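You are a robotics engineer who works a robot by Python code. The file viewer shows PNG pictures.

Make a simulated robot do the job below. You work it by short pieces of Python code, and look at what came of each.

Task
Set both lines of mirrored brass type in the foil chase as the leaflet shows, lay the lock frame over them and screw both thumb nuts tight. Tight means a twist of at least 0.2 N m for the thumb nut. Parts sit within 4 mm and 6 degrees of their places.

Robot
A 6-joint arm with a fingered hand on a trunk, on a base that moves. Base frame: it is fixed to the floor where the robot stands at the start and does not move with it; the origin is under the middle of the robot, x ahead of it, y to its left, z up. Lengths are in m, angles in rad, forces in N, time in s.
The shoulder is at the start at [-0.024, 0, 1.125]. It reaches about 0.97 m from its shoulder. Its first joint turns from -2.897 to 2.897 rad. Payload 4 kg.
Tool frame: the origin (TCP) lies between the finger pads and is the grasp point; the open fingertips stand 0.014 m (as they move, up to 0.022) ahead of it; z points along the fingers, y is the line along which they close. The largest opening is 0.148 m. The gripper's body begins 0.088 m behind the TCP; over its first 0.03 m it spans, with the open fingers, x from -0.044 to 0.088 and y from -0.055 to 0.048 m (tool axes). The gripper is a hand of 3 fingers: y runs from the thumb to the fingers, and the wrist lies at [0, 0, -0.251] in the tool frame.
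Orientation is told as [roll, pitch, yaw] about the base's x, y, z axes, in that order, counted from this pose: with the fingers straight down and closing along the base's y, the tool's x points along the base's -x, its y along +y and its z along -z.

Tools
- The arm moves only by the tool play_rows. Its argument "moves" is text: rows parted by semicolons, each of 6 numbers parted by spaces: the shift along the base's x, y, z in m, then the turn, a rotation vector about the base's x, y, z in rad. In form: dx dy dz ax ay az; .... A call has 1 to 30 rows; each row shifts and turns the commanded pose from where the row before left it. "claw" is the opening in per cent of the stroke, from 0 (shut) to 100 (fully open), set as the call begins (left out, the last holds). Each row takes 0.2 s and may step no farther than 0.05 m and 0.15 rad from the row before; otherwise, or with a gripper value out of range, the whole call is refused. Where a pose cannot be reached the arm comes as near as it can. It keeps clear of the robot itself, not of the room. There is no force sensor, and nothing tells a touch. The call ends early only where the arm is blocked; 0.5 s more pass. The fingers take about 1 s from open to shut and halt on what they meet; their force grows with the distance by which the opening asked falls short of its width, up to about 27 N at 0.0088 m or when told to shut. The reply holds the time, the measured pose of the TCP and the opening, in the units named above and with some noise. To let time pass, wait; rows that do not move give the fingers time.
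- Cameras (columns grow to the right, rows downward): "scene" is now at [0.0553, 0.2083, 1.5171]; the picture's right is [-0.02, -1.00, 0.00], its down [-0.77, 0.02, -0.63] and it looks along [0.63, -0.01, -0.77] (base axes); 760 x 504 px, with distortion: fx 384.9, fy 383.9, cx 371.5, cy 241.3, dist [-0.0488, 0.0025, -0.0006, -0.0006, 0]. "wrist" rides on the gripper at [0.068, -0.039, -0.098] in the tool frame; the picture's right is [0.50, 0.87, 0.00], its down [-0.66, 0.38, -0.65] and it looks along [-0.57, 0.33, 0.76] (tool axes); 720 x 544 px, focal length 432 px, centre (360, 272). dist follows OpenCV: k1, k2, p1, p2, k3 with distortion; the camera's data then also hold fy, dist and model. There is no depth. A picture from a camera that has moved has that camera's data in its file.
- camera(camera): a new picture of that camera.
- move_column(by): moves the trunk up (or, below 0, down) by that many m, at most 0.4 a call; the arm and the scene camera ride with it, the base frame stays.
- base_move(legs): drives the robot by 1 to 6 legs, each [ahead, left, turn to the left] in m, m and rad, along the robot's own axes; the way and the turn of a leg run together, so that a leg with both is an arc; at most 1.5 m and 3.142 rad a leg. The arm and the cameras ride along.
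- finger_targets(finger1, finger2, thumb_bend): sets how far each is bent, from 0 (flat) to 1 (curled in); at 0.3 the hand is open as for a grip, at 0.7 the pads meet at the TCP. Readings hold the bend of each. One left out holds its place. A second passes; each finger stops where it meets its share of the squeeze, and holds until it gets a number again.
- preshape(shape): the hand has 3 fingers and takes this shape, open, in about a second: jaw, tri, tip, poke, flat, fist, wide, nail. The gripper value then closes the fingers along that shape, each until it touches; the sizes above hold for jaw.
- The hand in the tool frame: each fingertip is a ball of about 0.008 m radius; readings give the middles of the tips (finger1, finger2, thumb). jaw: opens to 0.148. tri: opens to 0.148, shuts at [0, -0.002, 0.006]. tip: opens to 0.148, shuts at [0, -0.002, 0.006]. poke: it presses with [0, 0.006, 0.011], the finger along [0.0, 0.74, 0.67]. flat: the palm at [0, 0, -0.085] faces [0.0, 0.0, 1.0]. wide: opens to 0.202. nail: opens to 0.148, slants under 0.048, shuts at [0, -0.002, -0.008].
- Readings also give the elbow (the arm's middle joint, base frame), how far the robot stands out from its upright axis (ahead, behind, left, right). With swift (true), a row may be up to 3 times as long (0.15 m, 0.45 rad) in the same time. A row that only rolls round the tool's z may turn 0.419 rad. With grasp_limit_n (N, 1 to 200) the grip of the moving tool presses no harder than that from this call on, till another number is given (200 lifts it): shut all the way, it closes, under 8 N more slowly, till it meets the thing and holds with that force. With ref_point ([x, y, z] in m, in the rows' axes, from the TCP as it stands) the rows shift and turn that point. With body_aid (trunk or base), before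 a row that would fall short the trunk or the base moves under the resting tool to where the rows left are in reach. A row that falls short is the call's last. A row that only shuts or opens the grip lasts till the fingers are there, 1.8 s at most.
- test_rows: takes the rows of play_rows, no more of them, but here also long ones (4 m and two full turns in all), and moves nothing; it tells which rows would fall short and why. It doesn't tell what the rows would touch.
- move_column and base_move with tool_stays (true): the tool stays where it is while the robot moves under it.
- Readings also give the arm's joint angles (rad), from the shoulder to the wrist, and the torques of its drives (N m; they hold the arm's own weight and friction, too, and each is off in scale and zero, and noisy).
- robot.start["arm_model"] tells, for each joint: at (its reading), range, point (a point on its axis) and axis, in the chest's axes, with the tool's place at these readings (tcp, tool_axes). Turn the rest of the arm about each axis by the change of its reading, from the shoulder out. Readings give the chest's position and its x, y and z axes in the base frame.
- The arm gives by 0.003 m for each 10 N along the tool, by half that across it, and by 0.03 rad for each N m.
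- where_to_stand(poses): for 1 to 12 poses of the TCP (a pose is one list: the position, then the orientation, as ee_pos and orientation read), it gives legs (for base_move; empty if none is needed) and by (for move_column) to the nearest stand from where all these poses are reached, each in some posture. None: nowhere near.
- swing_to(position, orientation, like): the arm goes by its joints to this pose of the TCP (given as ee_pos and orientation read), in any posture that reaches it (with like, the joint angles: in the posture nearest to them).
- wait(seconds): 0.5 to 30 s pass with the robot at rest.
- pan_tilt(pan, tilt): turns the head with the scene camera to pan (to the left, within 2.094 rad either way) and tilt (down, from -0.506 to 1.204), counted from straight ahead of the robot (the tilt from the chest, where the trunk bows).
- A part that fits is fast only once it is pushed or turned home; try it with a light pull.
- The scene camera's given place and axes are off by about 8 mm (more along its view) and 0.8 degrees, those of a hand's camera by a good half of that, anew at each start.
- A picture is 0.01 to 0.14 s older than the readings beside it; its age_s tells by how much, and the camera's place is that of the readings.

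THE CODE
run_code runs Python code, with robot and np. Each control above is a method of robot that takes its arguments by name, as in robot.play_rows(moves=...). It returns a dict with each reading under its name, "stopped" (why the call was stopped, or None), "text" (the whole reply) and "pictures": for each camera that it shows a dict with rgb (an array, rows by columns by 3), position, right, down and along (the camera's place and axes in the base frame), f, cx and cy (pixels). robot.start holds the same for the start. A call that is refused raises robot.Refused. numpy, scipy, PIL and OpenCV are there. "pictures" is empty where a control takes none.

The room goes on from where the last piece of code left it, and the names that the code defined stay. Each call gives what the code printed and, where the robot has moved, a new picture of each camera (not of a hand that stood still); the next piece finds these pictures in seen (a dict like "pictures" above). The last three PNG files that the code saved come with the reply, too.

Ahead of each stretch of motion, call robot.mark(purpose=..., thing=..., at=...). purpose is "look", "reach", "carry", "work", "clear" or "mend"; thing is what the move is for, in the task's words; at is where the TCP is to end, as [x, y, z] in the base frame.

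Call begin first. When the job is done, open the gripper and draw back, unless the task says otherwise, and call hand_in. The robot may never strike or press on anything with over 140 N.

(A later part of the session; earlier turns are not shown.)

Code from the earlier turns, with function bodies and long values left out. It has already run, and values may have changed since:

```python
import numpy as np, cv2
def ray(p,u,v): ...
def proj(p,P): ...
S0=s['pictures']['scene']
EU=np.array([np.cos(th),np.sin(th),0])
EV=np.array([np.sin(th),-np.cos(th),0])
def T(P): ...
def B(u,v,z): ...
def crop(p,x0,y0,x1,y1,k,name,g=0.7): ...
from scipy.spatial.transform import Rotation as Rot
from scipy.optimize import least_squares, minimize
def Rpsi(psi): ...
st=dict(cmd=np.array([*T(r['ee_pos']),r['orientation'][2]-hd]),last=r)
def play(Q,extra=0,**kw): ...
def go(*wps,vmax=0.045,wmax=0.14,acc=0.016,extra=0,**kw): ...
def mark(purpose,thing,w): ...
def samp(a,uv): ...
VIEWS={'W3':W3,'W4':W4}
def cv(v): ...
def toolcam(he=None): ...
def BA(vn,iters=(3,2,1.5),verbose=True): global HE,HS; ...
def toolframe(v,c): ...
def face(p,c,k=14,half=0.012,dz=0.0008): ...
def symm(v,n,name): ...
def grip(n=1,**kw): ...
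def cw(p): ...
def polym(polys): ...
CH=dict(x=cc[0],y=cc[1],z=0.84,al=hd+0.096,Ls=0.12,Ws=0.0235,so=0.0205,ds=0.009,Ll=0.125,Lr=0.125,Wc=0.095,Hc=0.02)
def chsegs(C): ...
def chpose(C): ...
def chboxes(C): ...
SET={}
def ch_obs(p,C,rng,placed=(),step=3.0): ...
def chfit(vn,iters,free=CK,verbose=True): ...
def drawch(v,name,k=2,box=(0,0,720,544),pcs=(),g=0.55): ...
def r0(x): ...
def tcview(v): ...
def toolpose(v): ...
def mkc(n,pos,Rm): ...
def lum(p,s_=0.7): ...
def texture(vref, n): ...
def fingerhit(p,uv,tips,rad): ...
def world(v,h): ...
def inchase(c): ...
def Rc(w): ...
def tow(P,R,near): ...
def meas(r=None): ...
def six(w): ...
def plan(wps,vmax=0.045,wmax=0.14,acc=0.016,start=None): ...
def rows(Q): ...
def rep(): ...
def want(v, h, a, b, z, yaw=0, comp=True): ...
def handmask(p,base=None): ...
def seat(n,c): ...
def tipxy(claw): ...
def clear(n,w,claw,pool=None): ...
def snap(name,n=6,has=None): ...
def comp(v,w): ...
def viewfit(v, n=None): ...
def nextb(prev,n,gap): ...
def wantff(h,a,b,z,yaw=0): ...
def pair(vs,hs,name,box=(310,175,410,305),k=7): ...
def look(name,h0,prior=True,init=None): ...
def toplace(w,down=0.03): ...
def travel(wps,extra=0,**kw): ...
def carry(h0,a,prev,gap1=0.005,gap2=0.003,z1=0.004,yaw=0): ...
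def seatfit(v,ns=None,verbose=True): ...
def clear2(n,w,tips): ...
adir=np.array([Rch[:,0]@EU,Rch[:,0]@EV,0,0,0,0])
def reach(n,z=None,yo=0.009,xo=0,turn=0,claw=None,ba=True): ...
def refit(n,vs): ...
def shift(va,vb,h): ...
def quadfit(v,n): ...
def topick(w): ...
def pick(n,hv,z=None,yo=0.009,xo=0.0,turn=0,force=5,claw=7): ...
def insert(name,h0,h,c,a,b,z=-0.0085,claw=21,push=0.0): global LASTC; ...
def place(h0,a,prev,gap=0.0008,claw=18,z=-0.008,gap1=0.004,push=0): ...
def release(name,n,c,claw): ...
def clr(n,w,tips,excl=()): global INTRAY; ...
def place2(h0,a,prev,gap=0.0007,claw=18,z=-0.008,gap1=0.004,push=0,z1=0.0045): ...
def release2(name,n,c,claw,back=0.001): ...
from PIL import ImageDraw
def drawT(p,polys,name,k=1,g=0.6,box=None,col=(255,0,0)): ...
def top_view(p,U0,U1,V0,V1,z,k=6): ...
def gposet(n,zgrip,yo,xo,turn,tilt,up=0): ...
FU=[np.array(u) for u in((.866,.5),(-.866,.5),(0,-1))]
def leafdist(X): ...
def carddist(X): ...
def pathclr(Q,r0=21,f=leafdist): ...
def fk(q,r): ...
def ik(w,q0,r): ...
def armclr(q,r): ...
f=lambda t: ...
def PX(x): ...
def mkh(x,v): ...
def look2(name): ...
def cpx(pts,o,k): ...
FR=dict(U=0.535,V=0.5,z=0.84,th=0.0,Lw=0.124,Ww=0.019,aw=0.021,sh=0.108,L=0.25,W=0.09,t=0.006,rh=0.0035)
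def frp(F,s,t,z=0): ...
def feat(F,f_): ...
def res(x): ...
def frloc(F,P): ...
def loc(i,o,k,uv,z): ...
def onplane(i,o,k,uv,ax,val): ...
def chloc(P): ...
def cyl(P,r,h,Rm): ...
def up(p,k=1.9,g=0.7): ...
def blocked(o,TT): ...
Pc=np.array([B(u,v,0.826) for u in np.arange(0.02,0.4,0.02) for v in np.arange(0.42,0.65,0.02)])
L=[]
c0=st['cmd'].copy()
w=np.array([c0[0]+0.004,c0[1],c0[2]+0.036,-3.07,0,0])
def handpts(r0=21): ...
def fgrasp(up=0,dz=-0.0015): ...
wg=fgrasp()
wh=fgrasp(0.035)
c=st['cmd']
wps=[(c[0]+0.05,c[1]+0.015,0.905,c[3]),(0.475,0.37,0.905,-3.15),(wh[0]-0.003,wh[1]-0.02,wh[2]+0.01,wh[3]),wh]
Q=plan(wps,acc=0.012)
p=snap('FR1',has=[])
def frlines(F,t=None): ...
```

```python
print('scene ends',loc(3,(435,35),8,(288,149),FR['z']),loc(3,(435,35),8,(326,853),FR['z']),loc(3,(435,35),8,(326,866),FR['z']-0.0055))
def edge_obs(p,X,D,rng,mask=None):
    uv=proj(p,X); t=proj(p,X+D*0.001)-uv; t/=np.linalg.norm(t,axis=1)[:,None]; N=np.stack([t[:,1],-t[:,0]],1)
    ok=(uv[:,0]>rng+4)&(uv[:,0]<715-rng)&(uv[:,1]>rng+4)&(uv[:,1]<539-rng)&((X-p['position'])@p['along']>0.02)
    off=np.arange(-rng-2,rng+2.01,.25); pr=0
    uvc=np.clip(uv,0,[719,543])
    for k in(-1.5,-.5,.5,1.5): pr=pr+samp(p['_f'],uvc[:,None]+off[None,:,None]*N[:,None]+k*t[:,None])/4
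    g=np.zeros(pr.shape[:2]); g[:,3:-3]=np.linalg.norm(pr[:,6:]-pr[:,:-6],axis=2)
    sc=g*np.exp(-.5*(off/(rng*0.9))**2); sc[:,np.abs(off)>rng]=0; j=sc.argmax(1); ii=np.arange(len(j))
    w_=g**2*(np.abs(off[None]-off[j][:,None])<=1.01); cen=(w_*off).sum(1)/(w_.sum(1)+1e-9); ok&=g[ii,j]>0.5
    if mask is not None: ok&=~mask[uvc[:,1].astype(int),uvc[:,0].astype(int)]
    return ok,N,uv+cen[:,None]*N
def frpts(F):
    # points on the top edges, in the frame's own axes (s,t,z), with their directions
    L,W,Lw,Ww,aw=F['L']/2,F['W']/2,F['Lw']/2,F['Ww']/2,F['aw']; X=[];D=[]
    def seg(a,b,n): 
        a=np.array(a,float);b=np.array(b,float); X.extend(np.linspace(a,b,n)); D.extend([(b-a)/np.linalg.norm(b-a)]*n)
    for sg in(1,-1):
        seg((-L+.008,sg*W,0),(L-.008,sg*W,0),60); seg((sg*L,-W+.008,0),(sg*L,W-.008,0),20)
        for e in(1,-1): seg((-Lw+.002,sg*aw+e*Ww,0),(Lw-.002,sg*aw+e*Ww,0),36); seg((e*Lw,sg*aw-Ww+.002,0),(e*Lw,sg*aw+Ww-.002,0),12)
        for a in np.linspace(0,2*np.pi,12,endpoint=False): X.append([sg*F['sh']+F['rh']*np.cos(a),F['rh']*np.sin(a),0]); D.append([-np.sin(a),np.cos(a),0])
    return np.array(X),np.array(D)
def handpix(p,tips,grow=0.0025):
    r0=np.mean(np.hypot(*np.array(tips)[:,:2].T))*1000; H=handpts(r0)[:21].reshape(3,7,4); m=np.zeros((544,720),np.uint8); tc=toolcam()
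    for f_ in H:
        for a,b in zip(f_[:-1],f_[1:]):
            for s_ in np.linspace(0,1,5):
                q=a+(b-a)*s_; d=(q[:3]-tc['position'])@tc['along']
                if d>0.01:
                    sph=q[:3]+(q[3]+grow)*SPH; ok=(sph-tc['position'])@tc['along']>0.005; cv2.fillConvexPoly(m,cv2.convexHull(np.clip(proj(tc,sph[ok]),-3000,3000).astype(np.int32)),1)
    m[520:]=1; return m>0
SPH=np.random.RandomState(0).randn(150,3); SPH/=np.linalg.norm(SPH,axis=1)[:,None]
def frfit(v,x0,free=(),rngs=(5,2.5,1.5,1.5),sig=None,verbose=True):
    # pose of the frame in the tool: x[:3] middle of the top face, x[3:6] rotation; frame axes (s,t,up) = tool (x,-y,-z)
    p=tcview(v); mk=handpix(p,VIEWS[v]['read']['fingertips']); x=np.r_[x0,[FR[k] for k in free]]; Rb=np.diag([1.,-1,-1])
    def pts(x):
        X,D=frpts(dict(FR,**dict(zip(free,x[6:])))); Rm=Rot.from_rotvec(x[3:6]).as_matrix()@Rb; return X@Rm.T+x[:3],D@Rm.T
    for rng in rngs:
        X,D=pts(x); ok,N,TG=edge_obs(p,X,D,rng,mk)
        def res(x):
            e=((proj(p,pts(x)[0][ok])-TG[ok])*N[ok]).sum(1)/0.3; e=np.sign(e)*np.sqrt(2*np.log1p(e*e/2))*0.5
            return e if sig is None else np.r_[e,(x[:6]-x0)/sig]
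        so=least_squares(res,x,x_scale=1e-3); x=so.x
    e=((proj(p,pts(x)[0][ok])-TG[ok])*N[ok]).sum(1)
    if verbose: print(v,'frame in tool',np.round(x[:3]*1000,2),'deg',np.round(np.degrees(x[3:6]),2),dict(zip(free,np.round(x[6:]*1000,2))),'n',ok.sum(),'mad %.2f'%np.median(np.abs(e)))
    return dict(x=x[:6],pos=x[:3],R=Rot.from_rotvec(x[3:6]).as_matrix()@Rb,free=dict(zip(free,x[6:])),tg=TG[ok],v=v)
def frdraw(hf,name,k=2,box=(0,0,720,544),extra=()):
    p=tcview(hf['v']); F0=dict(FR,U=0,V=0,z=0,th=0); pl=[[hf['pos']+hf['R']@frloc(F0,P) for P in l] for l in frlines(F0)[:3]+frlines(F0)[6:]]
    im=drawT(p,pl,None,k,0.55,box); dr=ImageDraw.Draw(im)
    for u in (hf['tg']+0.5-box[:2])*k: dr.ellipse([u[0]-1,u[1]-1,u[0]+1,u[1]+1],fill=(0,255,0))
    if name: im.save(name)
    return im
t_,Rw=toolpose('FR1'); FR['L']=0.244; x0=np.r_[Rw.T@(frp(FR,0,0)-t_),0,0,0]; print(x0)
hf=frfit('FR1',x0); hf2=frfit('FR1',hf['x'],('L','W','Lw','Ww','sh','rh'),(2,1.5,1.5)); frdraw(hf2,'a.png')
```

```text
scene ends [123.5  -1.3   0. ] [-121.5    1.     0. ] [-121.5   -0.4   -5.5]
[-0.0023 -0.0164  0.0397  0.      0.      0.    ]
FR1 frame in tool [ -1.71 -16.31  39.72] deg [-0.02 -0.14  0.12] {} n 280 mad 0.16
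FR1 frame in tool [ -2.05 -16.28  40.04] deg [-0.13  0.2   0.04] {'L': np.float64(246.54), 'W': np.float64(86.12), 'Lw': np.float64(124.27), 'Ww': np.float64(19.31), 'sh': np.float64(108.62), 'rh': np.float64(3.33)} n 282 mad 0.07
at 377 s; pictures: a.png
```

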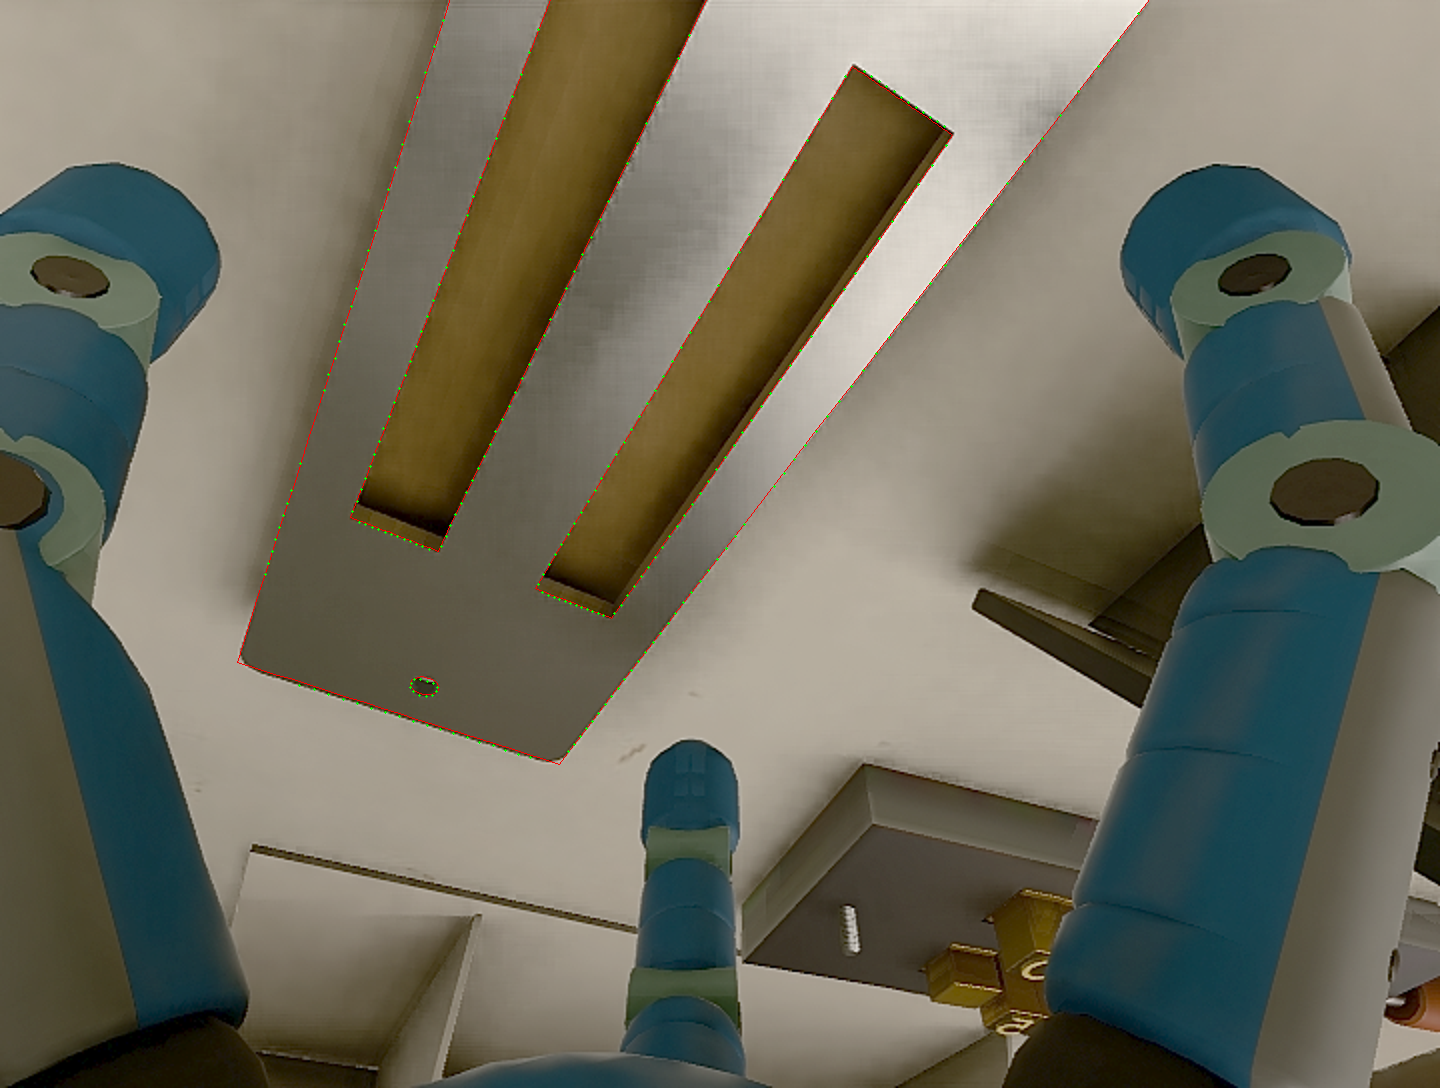

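```python
FR.update(L=0.2453,Lw=0.124,Ww=0.0193,sh=0.108,rh=0.0034); hf=frfit('FR1',hf['x'],rngs=(1.5,1.5))
t_,Rw=toolpose('FR1'); d=Rw@(hf['pos']-[0,-0.0167,0.0043]); w=st['cmd']+[d@EU,d@EV,d[2],0,0,0]; print(w)
go(w,acc=0.012); snap('FR2',has=[]); hf=frfit('FR2',np.r_[0,-0.0167,0.0043,0,0,0]); frdraw(hf,'a.png')
```

```text
FR1 frame in tool [ -1.9  -16.3   39.89] deg [-0.12  0.04  0.08] {} n 282 mad 0.10
[ 0.5094  0.4567  0.8414 -3.1875  0.      0.    ]
t 377.8 at [ 0.5095  0.458   0.8409 -3.1884] err mm [ 0.1  1.3 -0.5] mrad [-1. -1.  1.] w 0.1405 q7 1.588 tips [[67.0, 39.6, 5.4], [-66.5, 38.7, 6.3], [0.2, -77.5, 6.1]]
FR2 frame in tool [  0.75 -17.01   4.18] deg [-0.14  0.01  0.08] {} n 262 mad 0.13
at 378 s; pictures: scene, wrist, a.png
```

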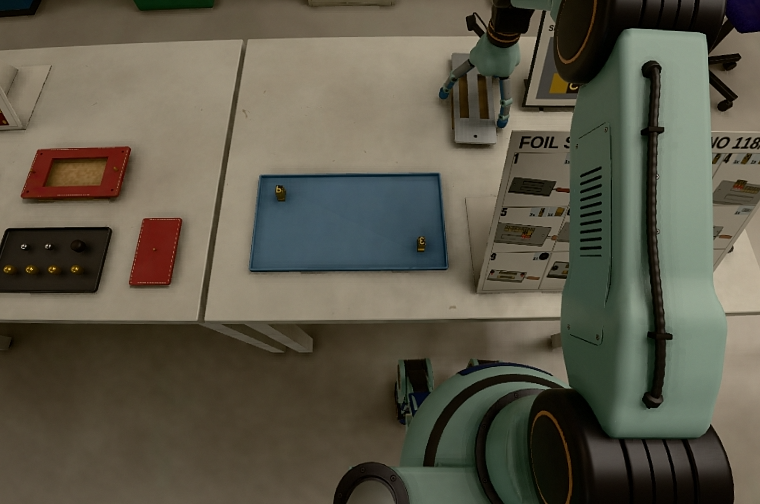

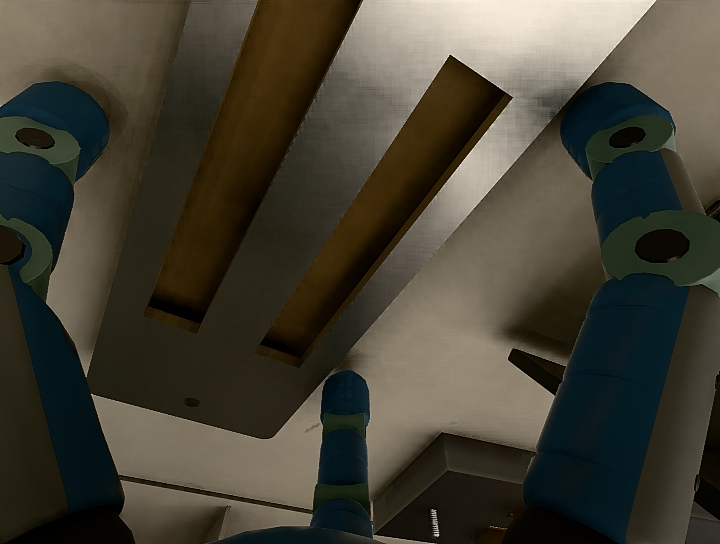

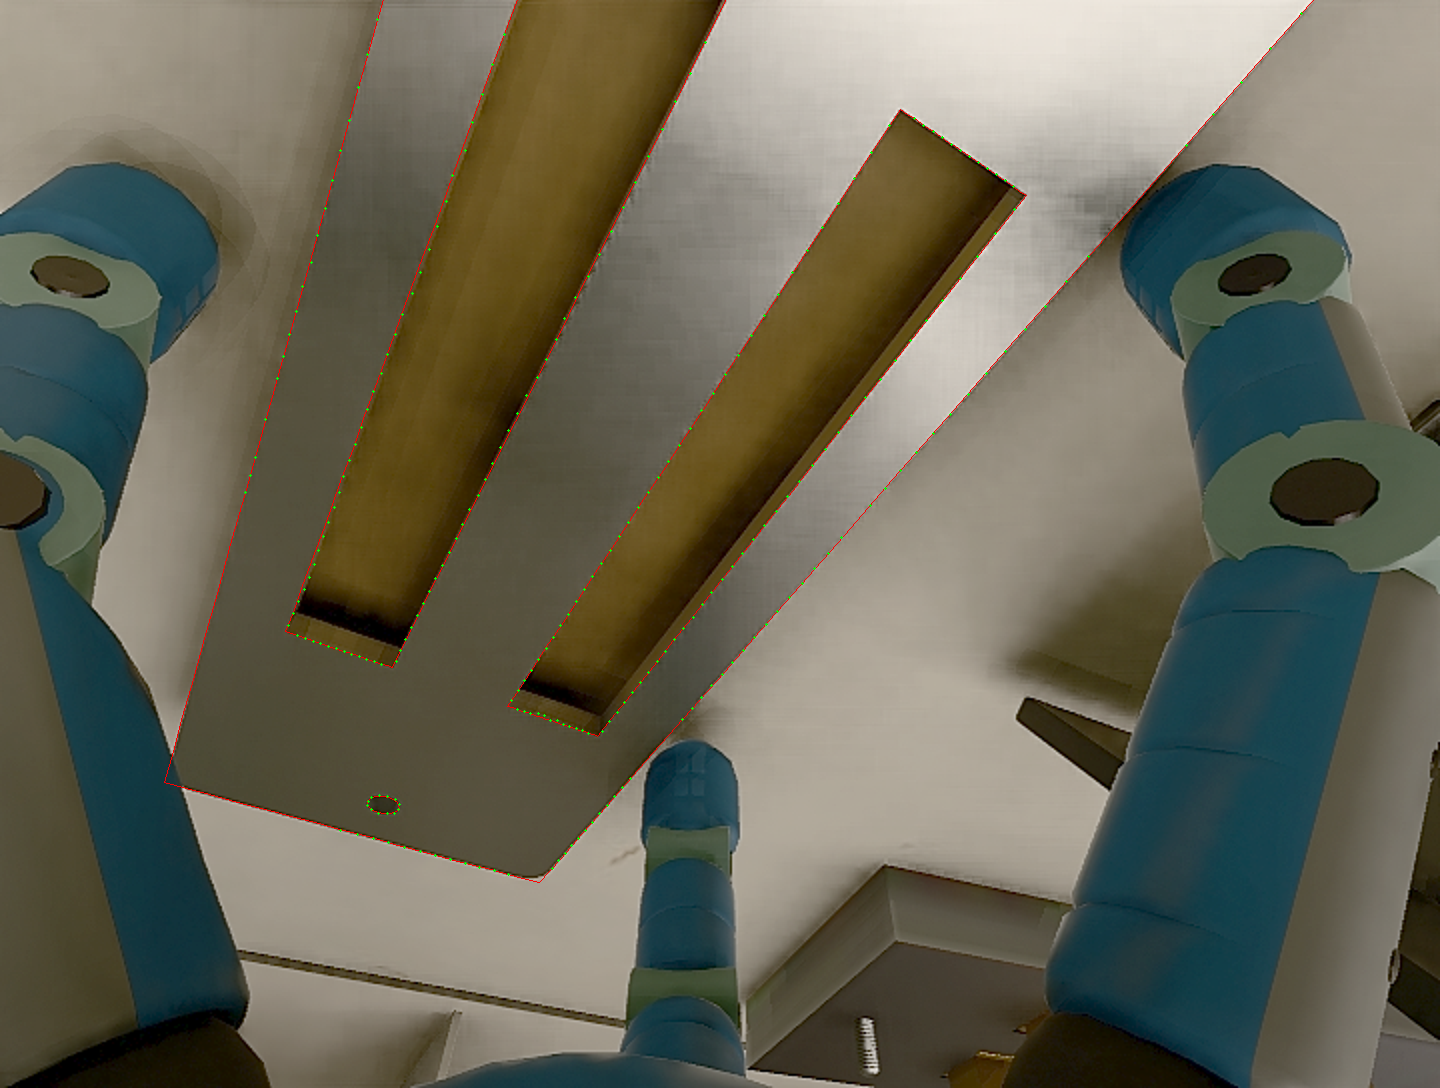

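```python
r=grip(claw=65,grasp_limit_n=18); print(r['joint torques'])
snap('FR3',has=[]); hf=frfit('FR3',hf['x'],rngs=(8,4,2,1.5,1.5)); frdraw(hf,'a.png')
```

```text
t 379.1 at [ 0.5093  0.4581  0.8413 -3.1884] err mm [-0.1  1.4 -0.1] mrad [-1. -1. -1.] w 0.0887 q7 1.588 tips [[35.8, 28.2, 6.1], [-33.3, 27.5, 5.8], [0.1, -68.3, 5.6]]
tips [[0.0358, 0.0282, 0.0061], [-0.0333, 0.0275, 0.0058], [0.0001, -0.0683, 0.0056]] [0.5, 0.51, 0.41] None
[0.29, -25.8, 0.33, -7.4, -0.07, -0.03, 0.1]
FR3 frame in tool [  0.87 -20.59   4.84] deg [-0.32 -0.08  0.34] {} n 212 mad 0.10
at 379 s; pictures: scene, wrist, a.png
```

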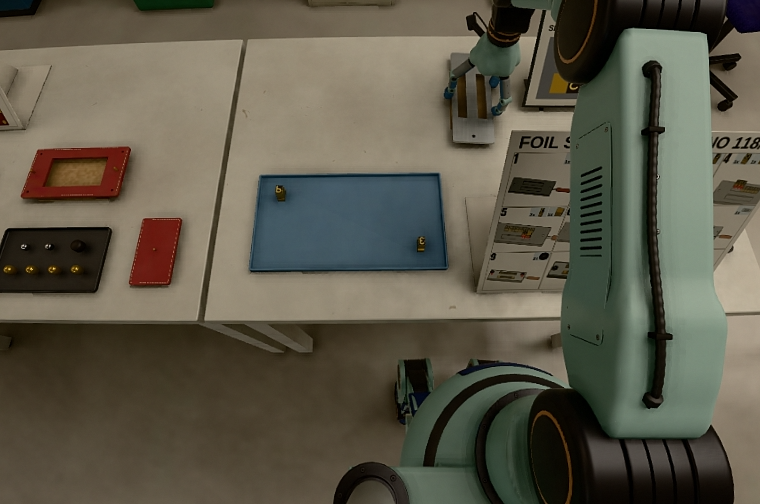

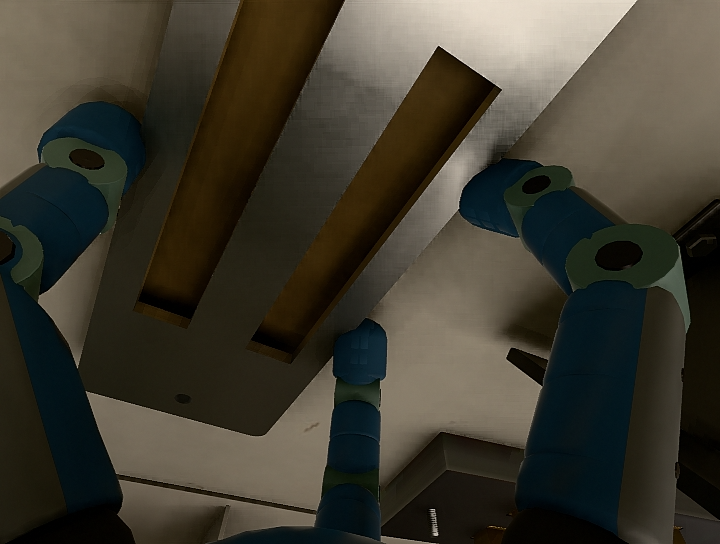

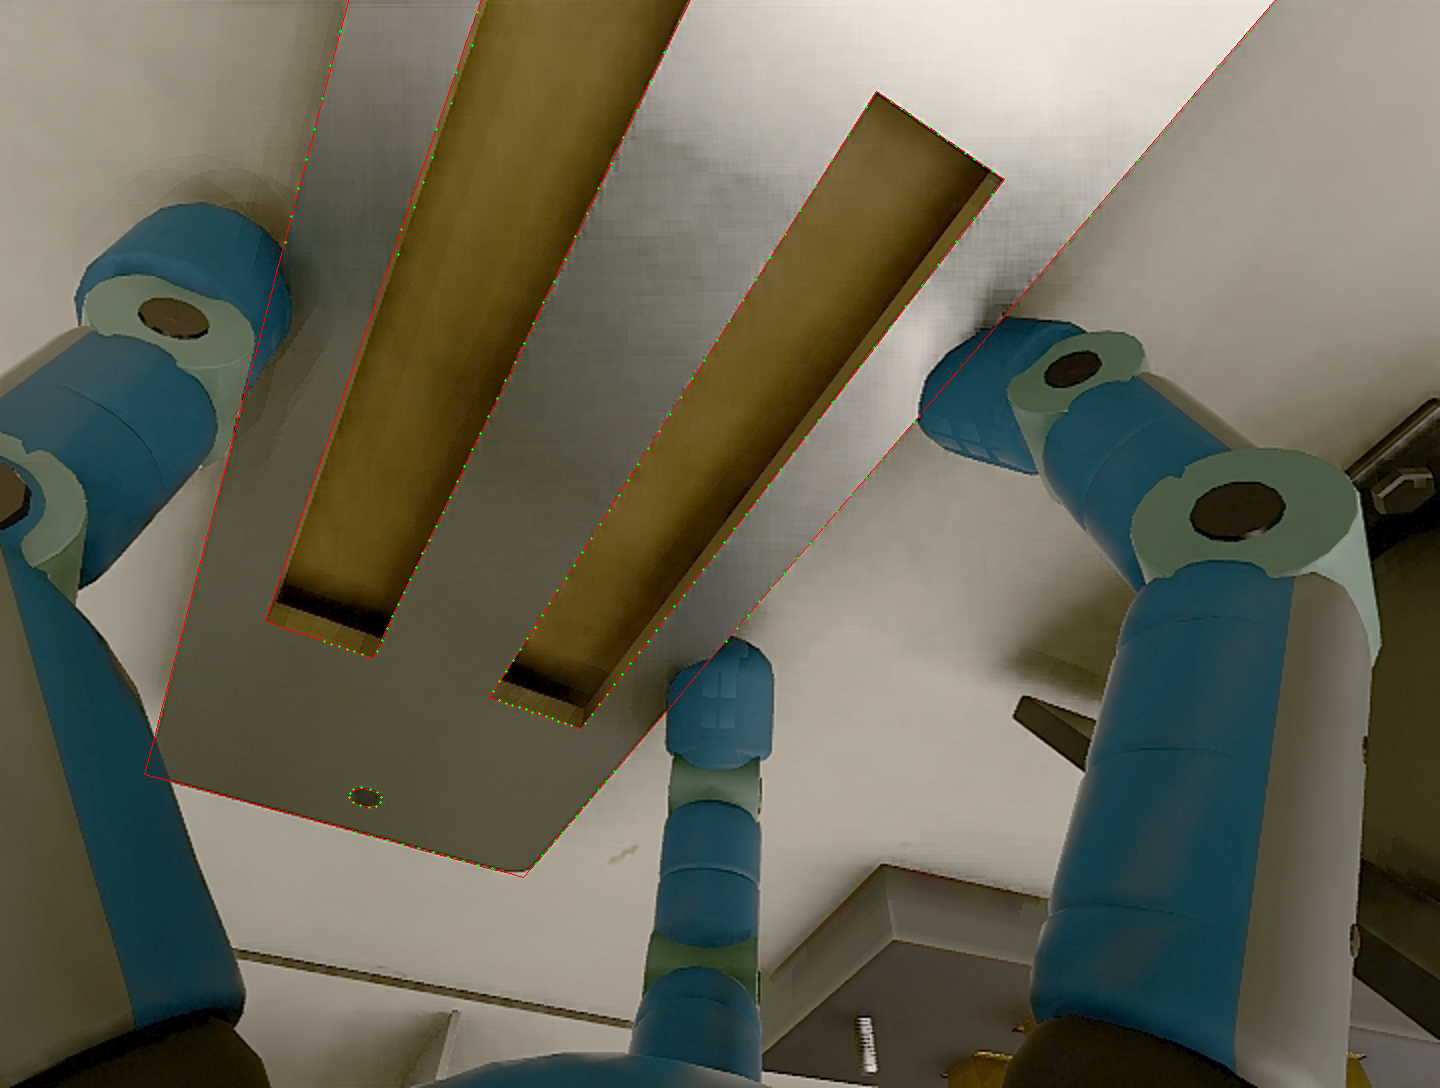

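```python
cp_,Rch=chpose(CH)
def fwant(hf,a,b,z,near=-1.476):
    # tool pose that puts the frame's underside level, its middle at (a,b,z) of the chase
    cp_,Rch=chpose(CH); Rf=np.stack([Rch[:,1],-Rch[:,0],Rch[:,2]],1); Rw=Rf@hf['R'].T
    return tow(cp_+Rch@[a,b,z+FR['t']]-Rw@hf['pos'],Rw,near)
print(fwant(hf,0,0,0.004))
mark('carry','lock frame',fwant(hf,0,0,0.004))
go(st['cmd']+[0,0,0.008,0,0,0],acc=0.004,extra=2); print(st['last']['joint torques'])
snap('FR4',has=[]); hf=frfit('FR4',hf['x'],rngs=(8,4,2,1.5,1.5)); frdraw(hf,'a.png')
```

```text
[ 0.2702  0.3372  0.855  -1.4703  0.0055  0.0016]
t 380.6 at [ 0.5096  0.4596  0.8509 -3.1864] err mm [0.3 2.9 1.5] mrad [ 1. -1. -4.] w 0.0966 q7 1.587 tips [[47.9, 27.4, 6.9], [-48.2, 27.5, 6.0], [-0.2, -56.8, 5.9]]
[0.78, -24.12, 0.19, -6.86, -0.22, 0.09, 0.12]
FR4 frame in tool [ -0.87 -19.48   9.11] deg [ 3.1  -0.37  0.03] {} n 155 mad 0.23
at 381 s; pictures: scene, wrist, a.png
```

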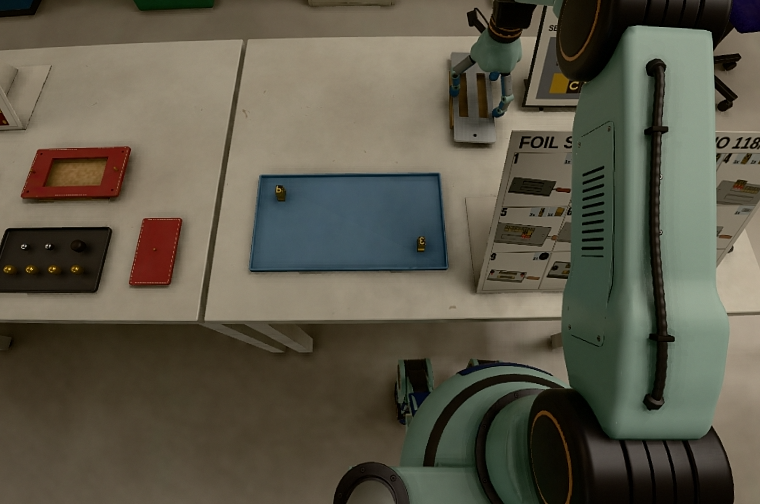

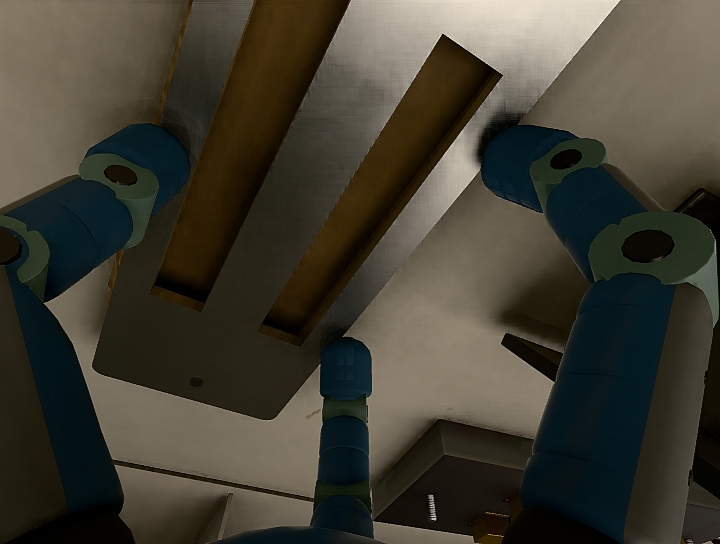

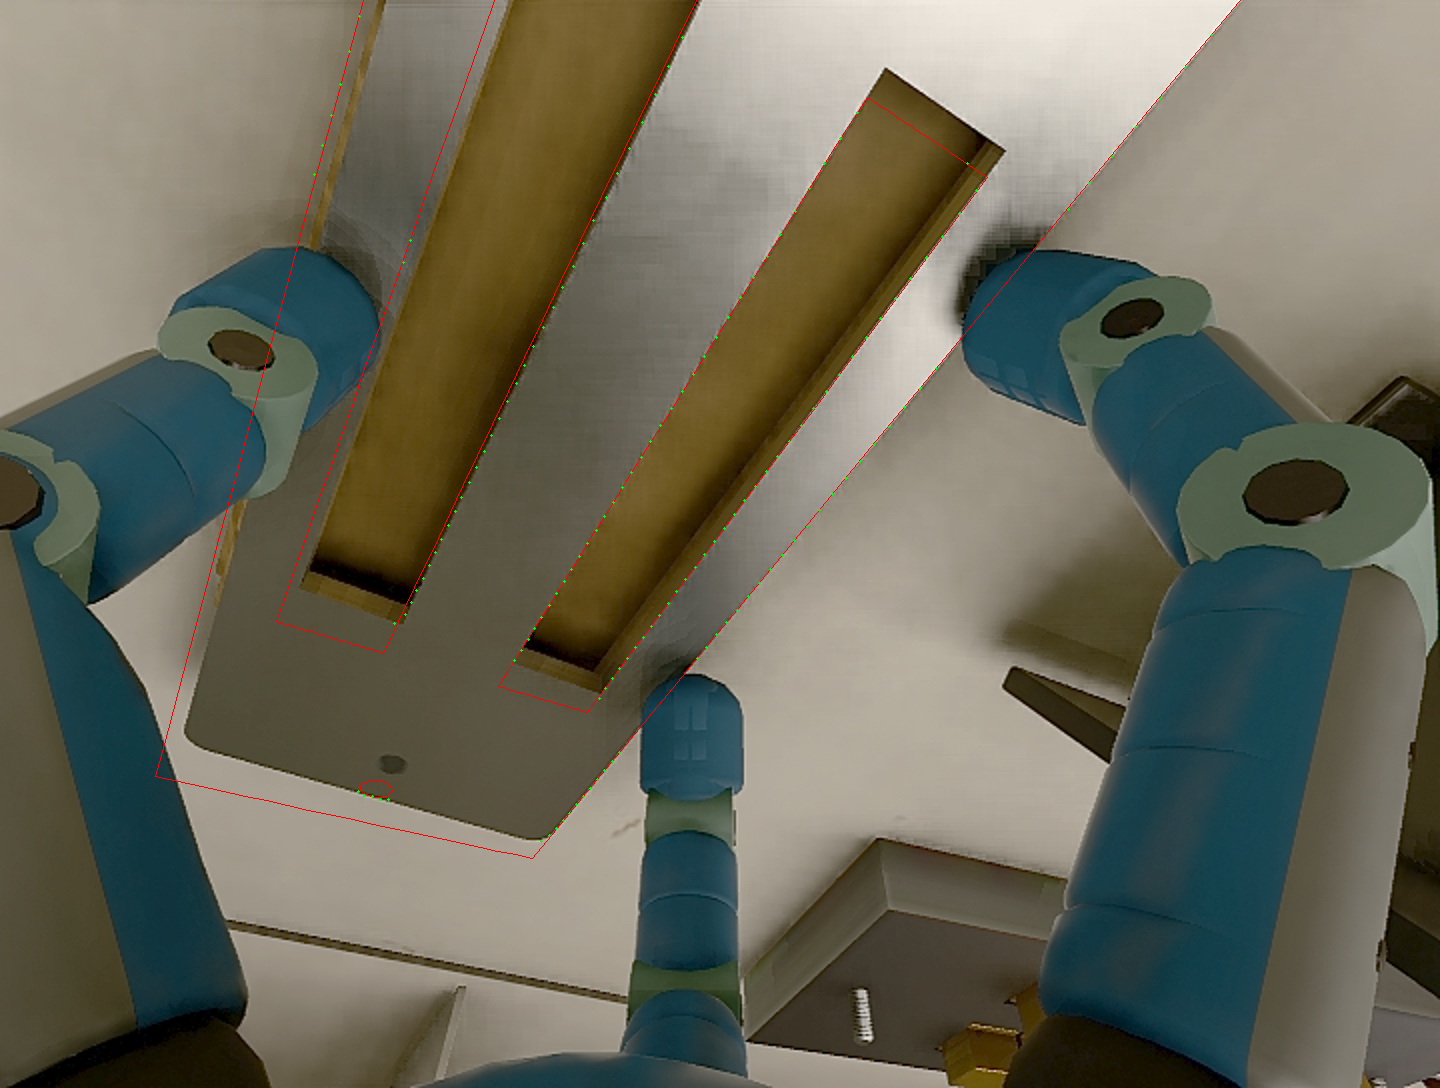

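```python
best=None
for y_ in(-0.019,-0.016,-0.013):
    hh=frfit('FR4',np.r_[0.001,y_,0.014,0,0,0],rngs=(8,4,2,1.5,1.5))
    if best is None or len(hh['tg'])>len(best['tg']): best=hh
hf=best; frdraw(hf,'a.png')
```

```text
FR4 frame in tool [  2.49 -18.54  13.47] deg [-0.3  -0.1  -0.09] {} n 223 mad 0.11
FR4 frame in tool [  2.49 -18.54  13.48] deg [-0.3  -0.1  -0.09] {} n 223 mad 0.10
FR4 frame in tool [  2.33 -12.55  13.83] deg [-0.36 -0.28 -0.46] {} n 54 mad 0.09
at 381 s; pictures: a.png
```

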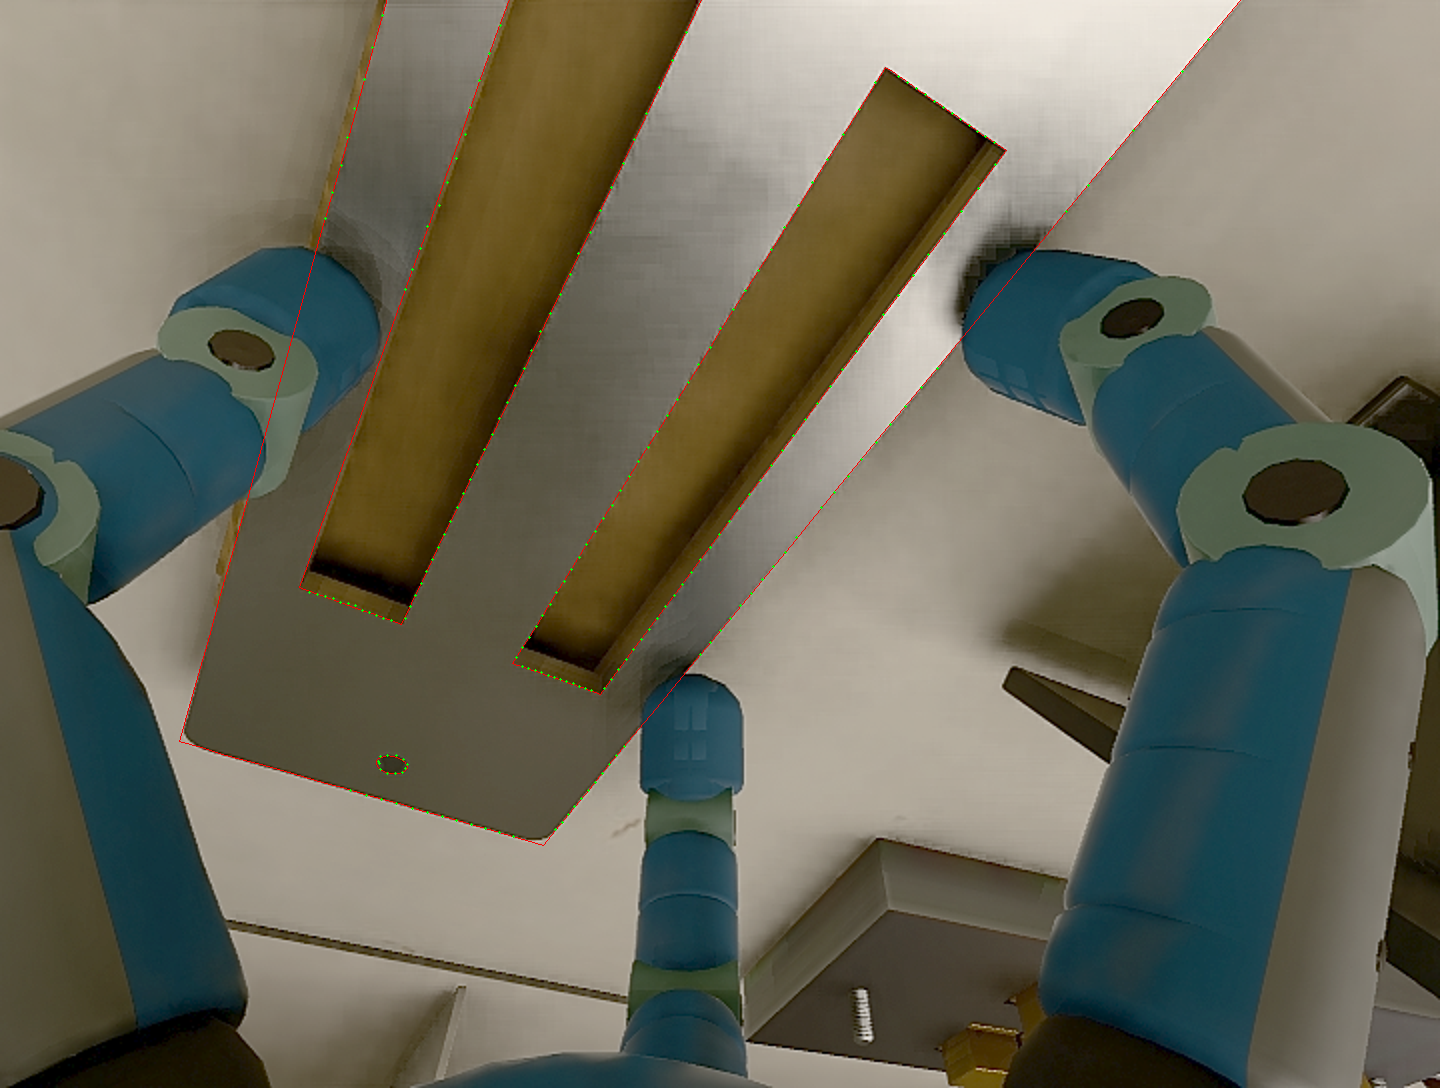

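```python
t_,Rw=toolpose('FR4'); d=Rw@(hf['pos']-[0.0015,-0.019,0.0004]); c0=st['cmd'].copy(); w=c0+[d@EU,d@EV,d[2],0,0,0]; print(w)
mark('mend','lock frame',w)
Q=plan([w],acc=0.005); play(np.vstack([c0,c0,Q]),claw=95); rep()
snap('FR5',has=[]); hf=frfit('FR5',np.r_[0.0015,-0.019,0.0004,0,0,0],rngs=(8,4,2,1.5,1.5)); frdraw(hf,'a.png')
```

```text
[ 0.5089  0.4577  0.8364 -3.1875  0.      0.    ]
t 382.7 at [ 0.509   0.4602  0.8372 -3.1874] err mm [0.1 2.5 0.8] mrad [ 0. -0.  1.] w 0.1414 q7 1.588 tips [[68.2, 38.3, 5.6], [-68.2, 39.1, 6.0], [-0.8, -79.1, 6.4]]
FR5 frame in tool [  1.78 -18.64  -1.03] deg [-0.24 -0.06 -0.1 ] {} n 257 mad 0.09
at 383 s; pictures: scene, wrist, a.png
```

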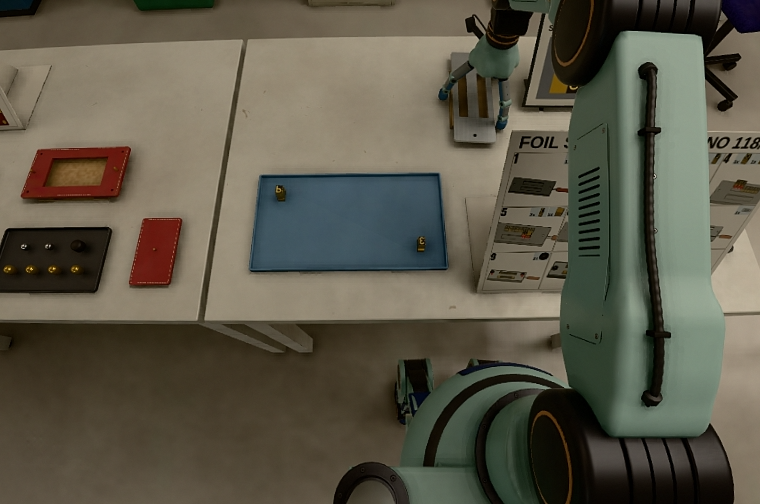

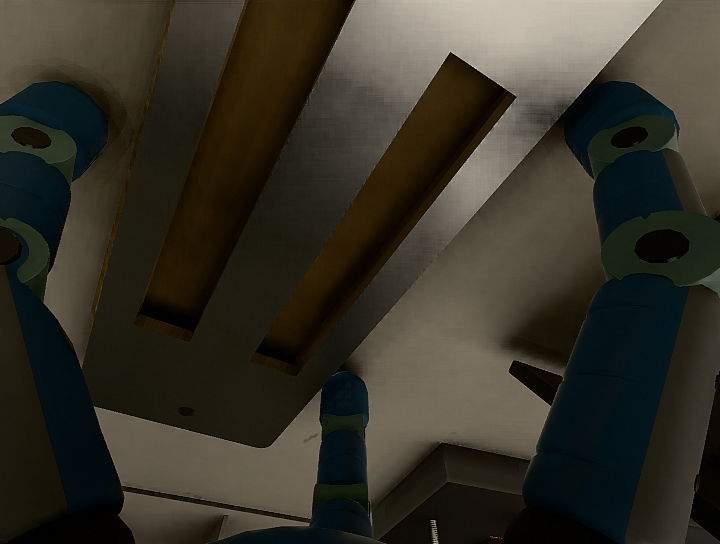

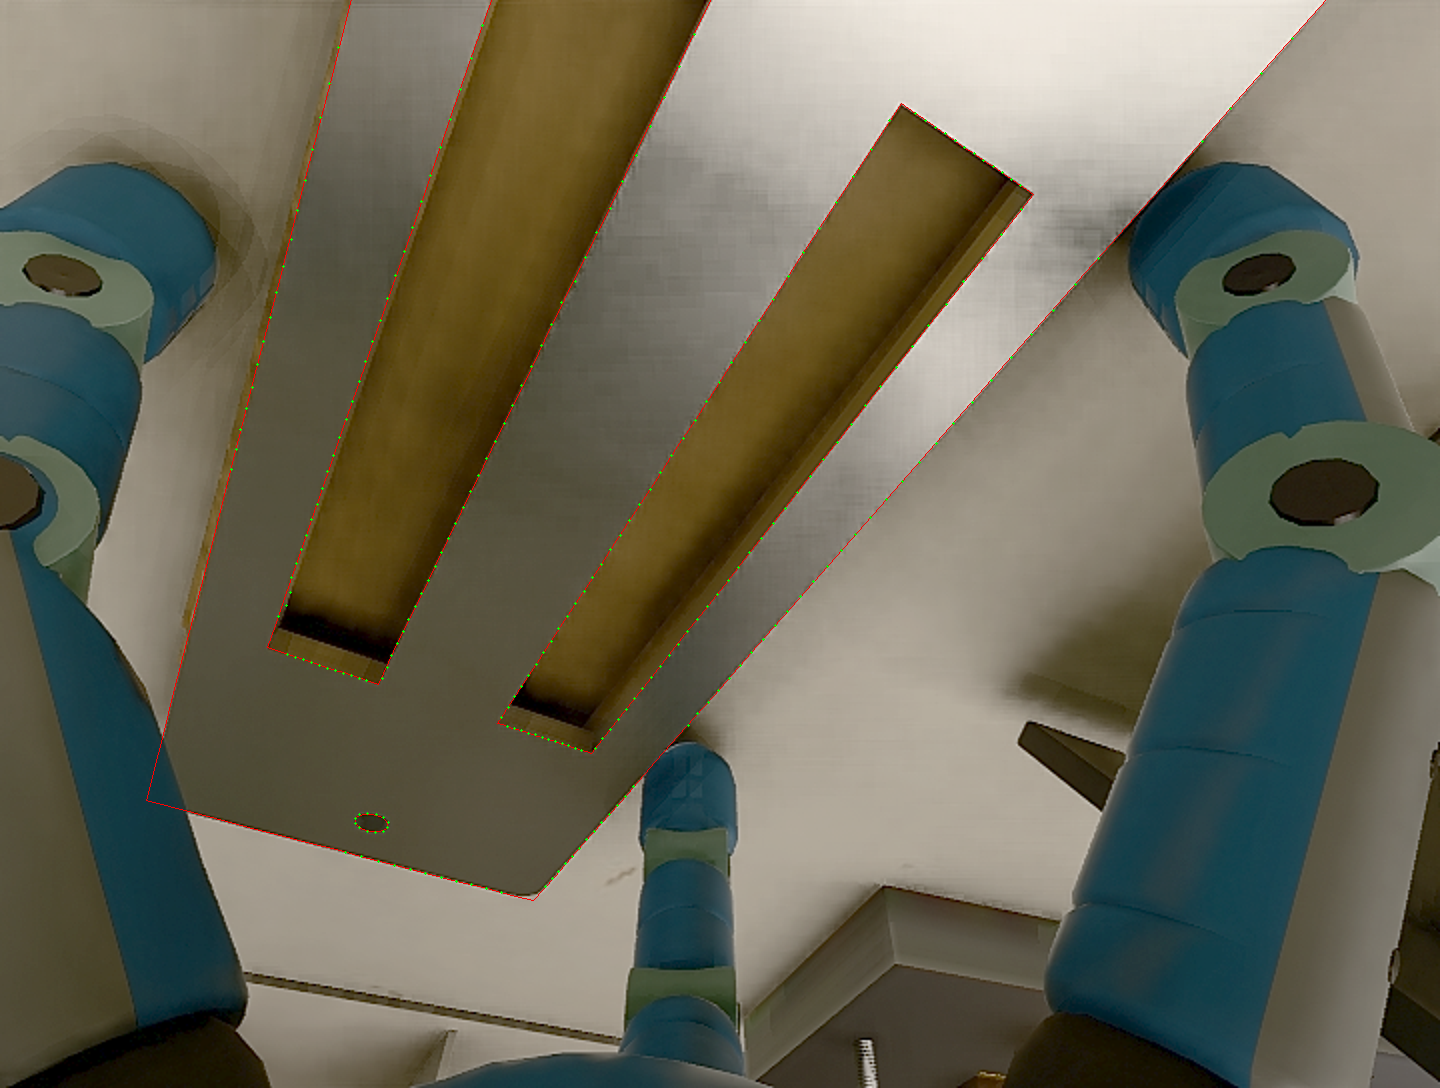

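```python
c0=st['cmd'].copy(); w=c0+[0,0,0.0012,0,0,0]
r=play(np.array([c0,w,w,w,w,w]),claw=65,grasp_limit_n=20); rep(); print(r['bend'],r['joint torques'])
snap('FR6',has=[]); hf=frfit('FR6',hf['x']+[0,-0.001,0.001,0,0,0],rngs=(8,4,2,1.5,1.5)); frdraw(hf,'a.png')
```

```text
t 384.2 at [ 0.5099  0.4588  0.8372 -3.1874] err mm [ 1.   1.2 -0.4] mrad [ 0. -1.  2.] w 0.0831 q7 1.59 tips [[29.7, 27.8, 5.2], [-31.3, 28.3, 5.0], [0.1, -66.4, 5.6]]
[0.53, 0.52, 0.41] [-0.05, -26.46, 0.36, -8.07, -0.12, 0.08, 0.12]
FR6 frame in tool [  0.75 -19.02  -1.52] deg [-0.78  0.6   0.03] {} n 141 mad 0.35
at 384 s; pictures: scene, wrist, a.png
```

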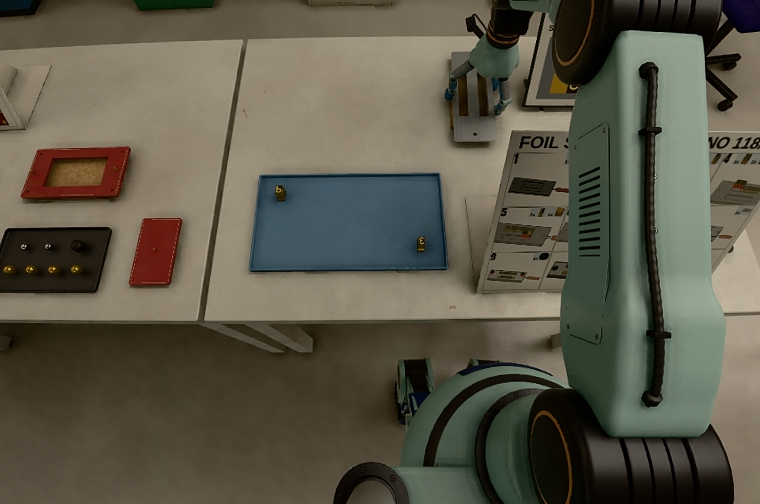

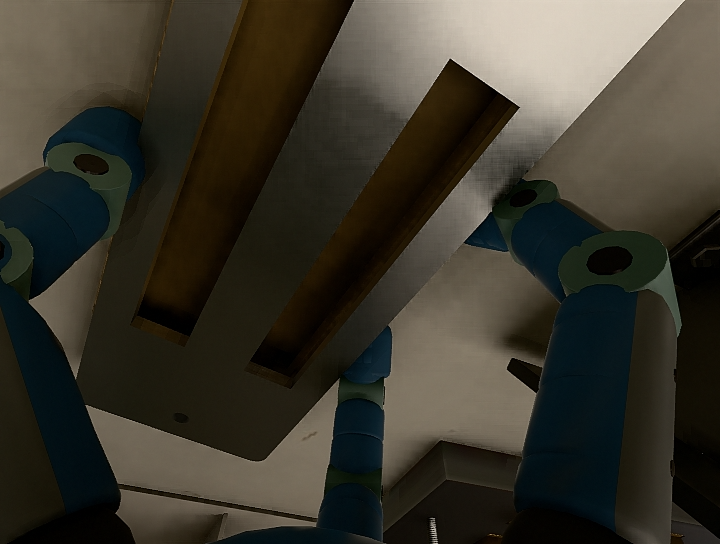

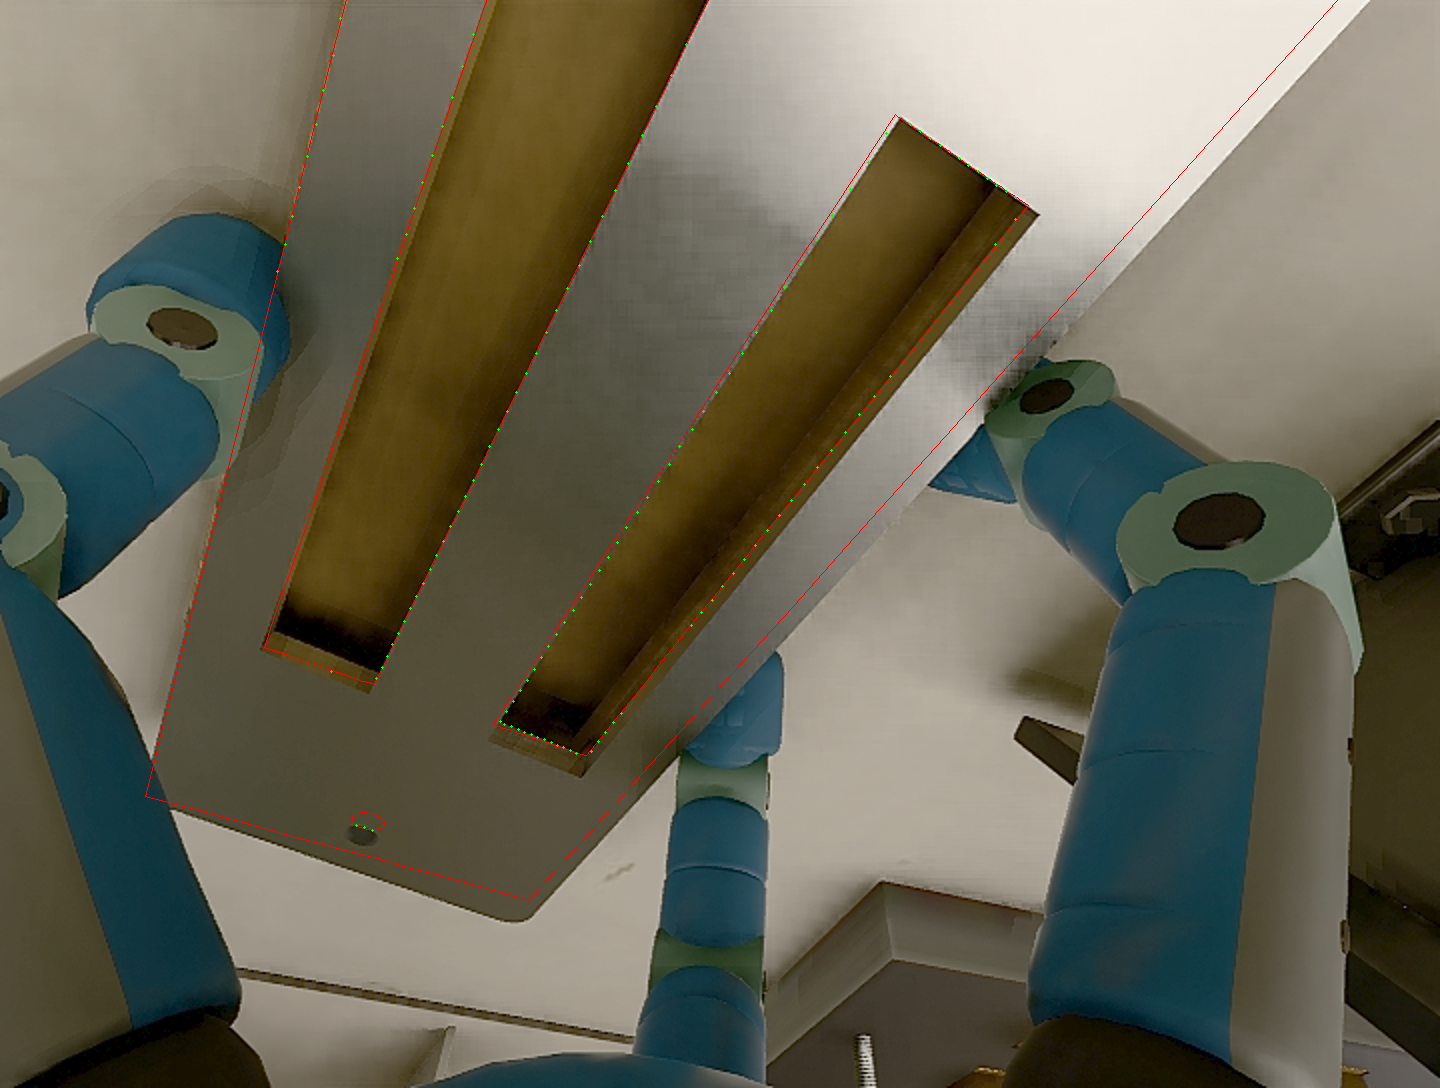

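```python
def frsearch(v,inits):
    best=None
    for x0 in inits:
        hh=frfit(v,np.array(x0,float),rngs=(8,4,2,1.5,1.5),verbose=False)
        p=tcview(v); X,D=frpts(FR); X=X@hh['R'].T+hh['pos']; ok,N,TG=edge_obs(p,X,D@hh['R'].T,1.5,handpix(p,VIEWS[v]['read']['fingertips'])); hh['score']=int((np.abs(((proj(p,X)-TG)*N).sum(1))[ok]<0.4).sum())
        if best is None or hh['score']>best['score']: best=hh
    print(v,np.round(best['pos']*1000,2),np.round(np.degrees(best['x'][3:]),2),best['score']); return best
hf=frsearch('FR6',[(0.001,-0.019,z_,rx,0,0) for z_,rx in((-0.004,-0.07),(-0.005,-0.1),(-0.006,-0.13))]); frdraw(hf,'a.png')
for t_ in(-1,1): print(hf['pos']+hf['R']@[0,t_*0.043,0])
```

```text
FR6 [  1.2  -19.31  -4.2 ] [-4.91 -0.05  0.16] 179
[ 0.0011  0.0235 -0.0079]
[ 0.0013 -0.0621 -0.0005]
at 384 s; pictures: a.png
```

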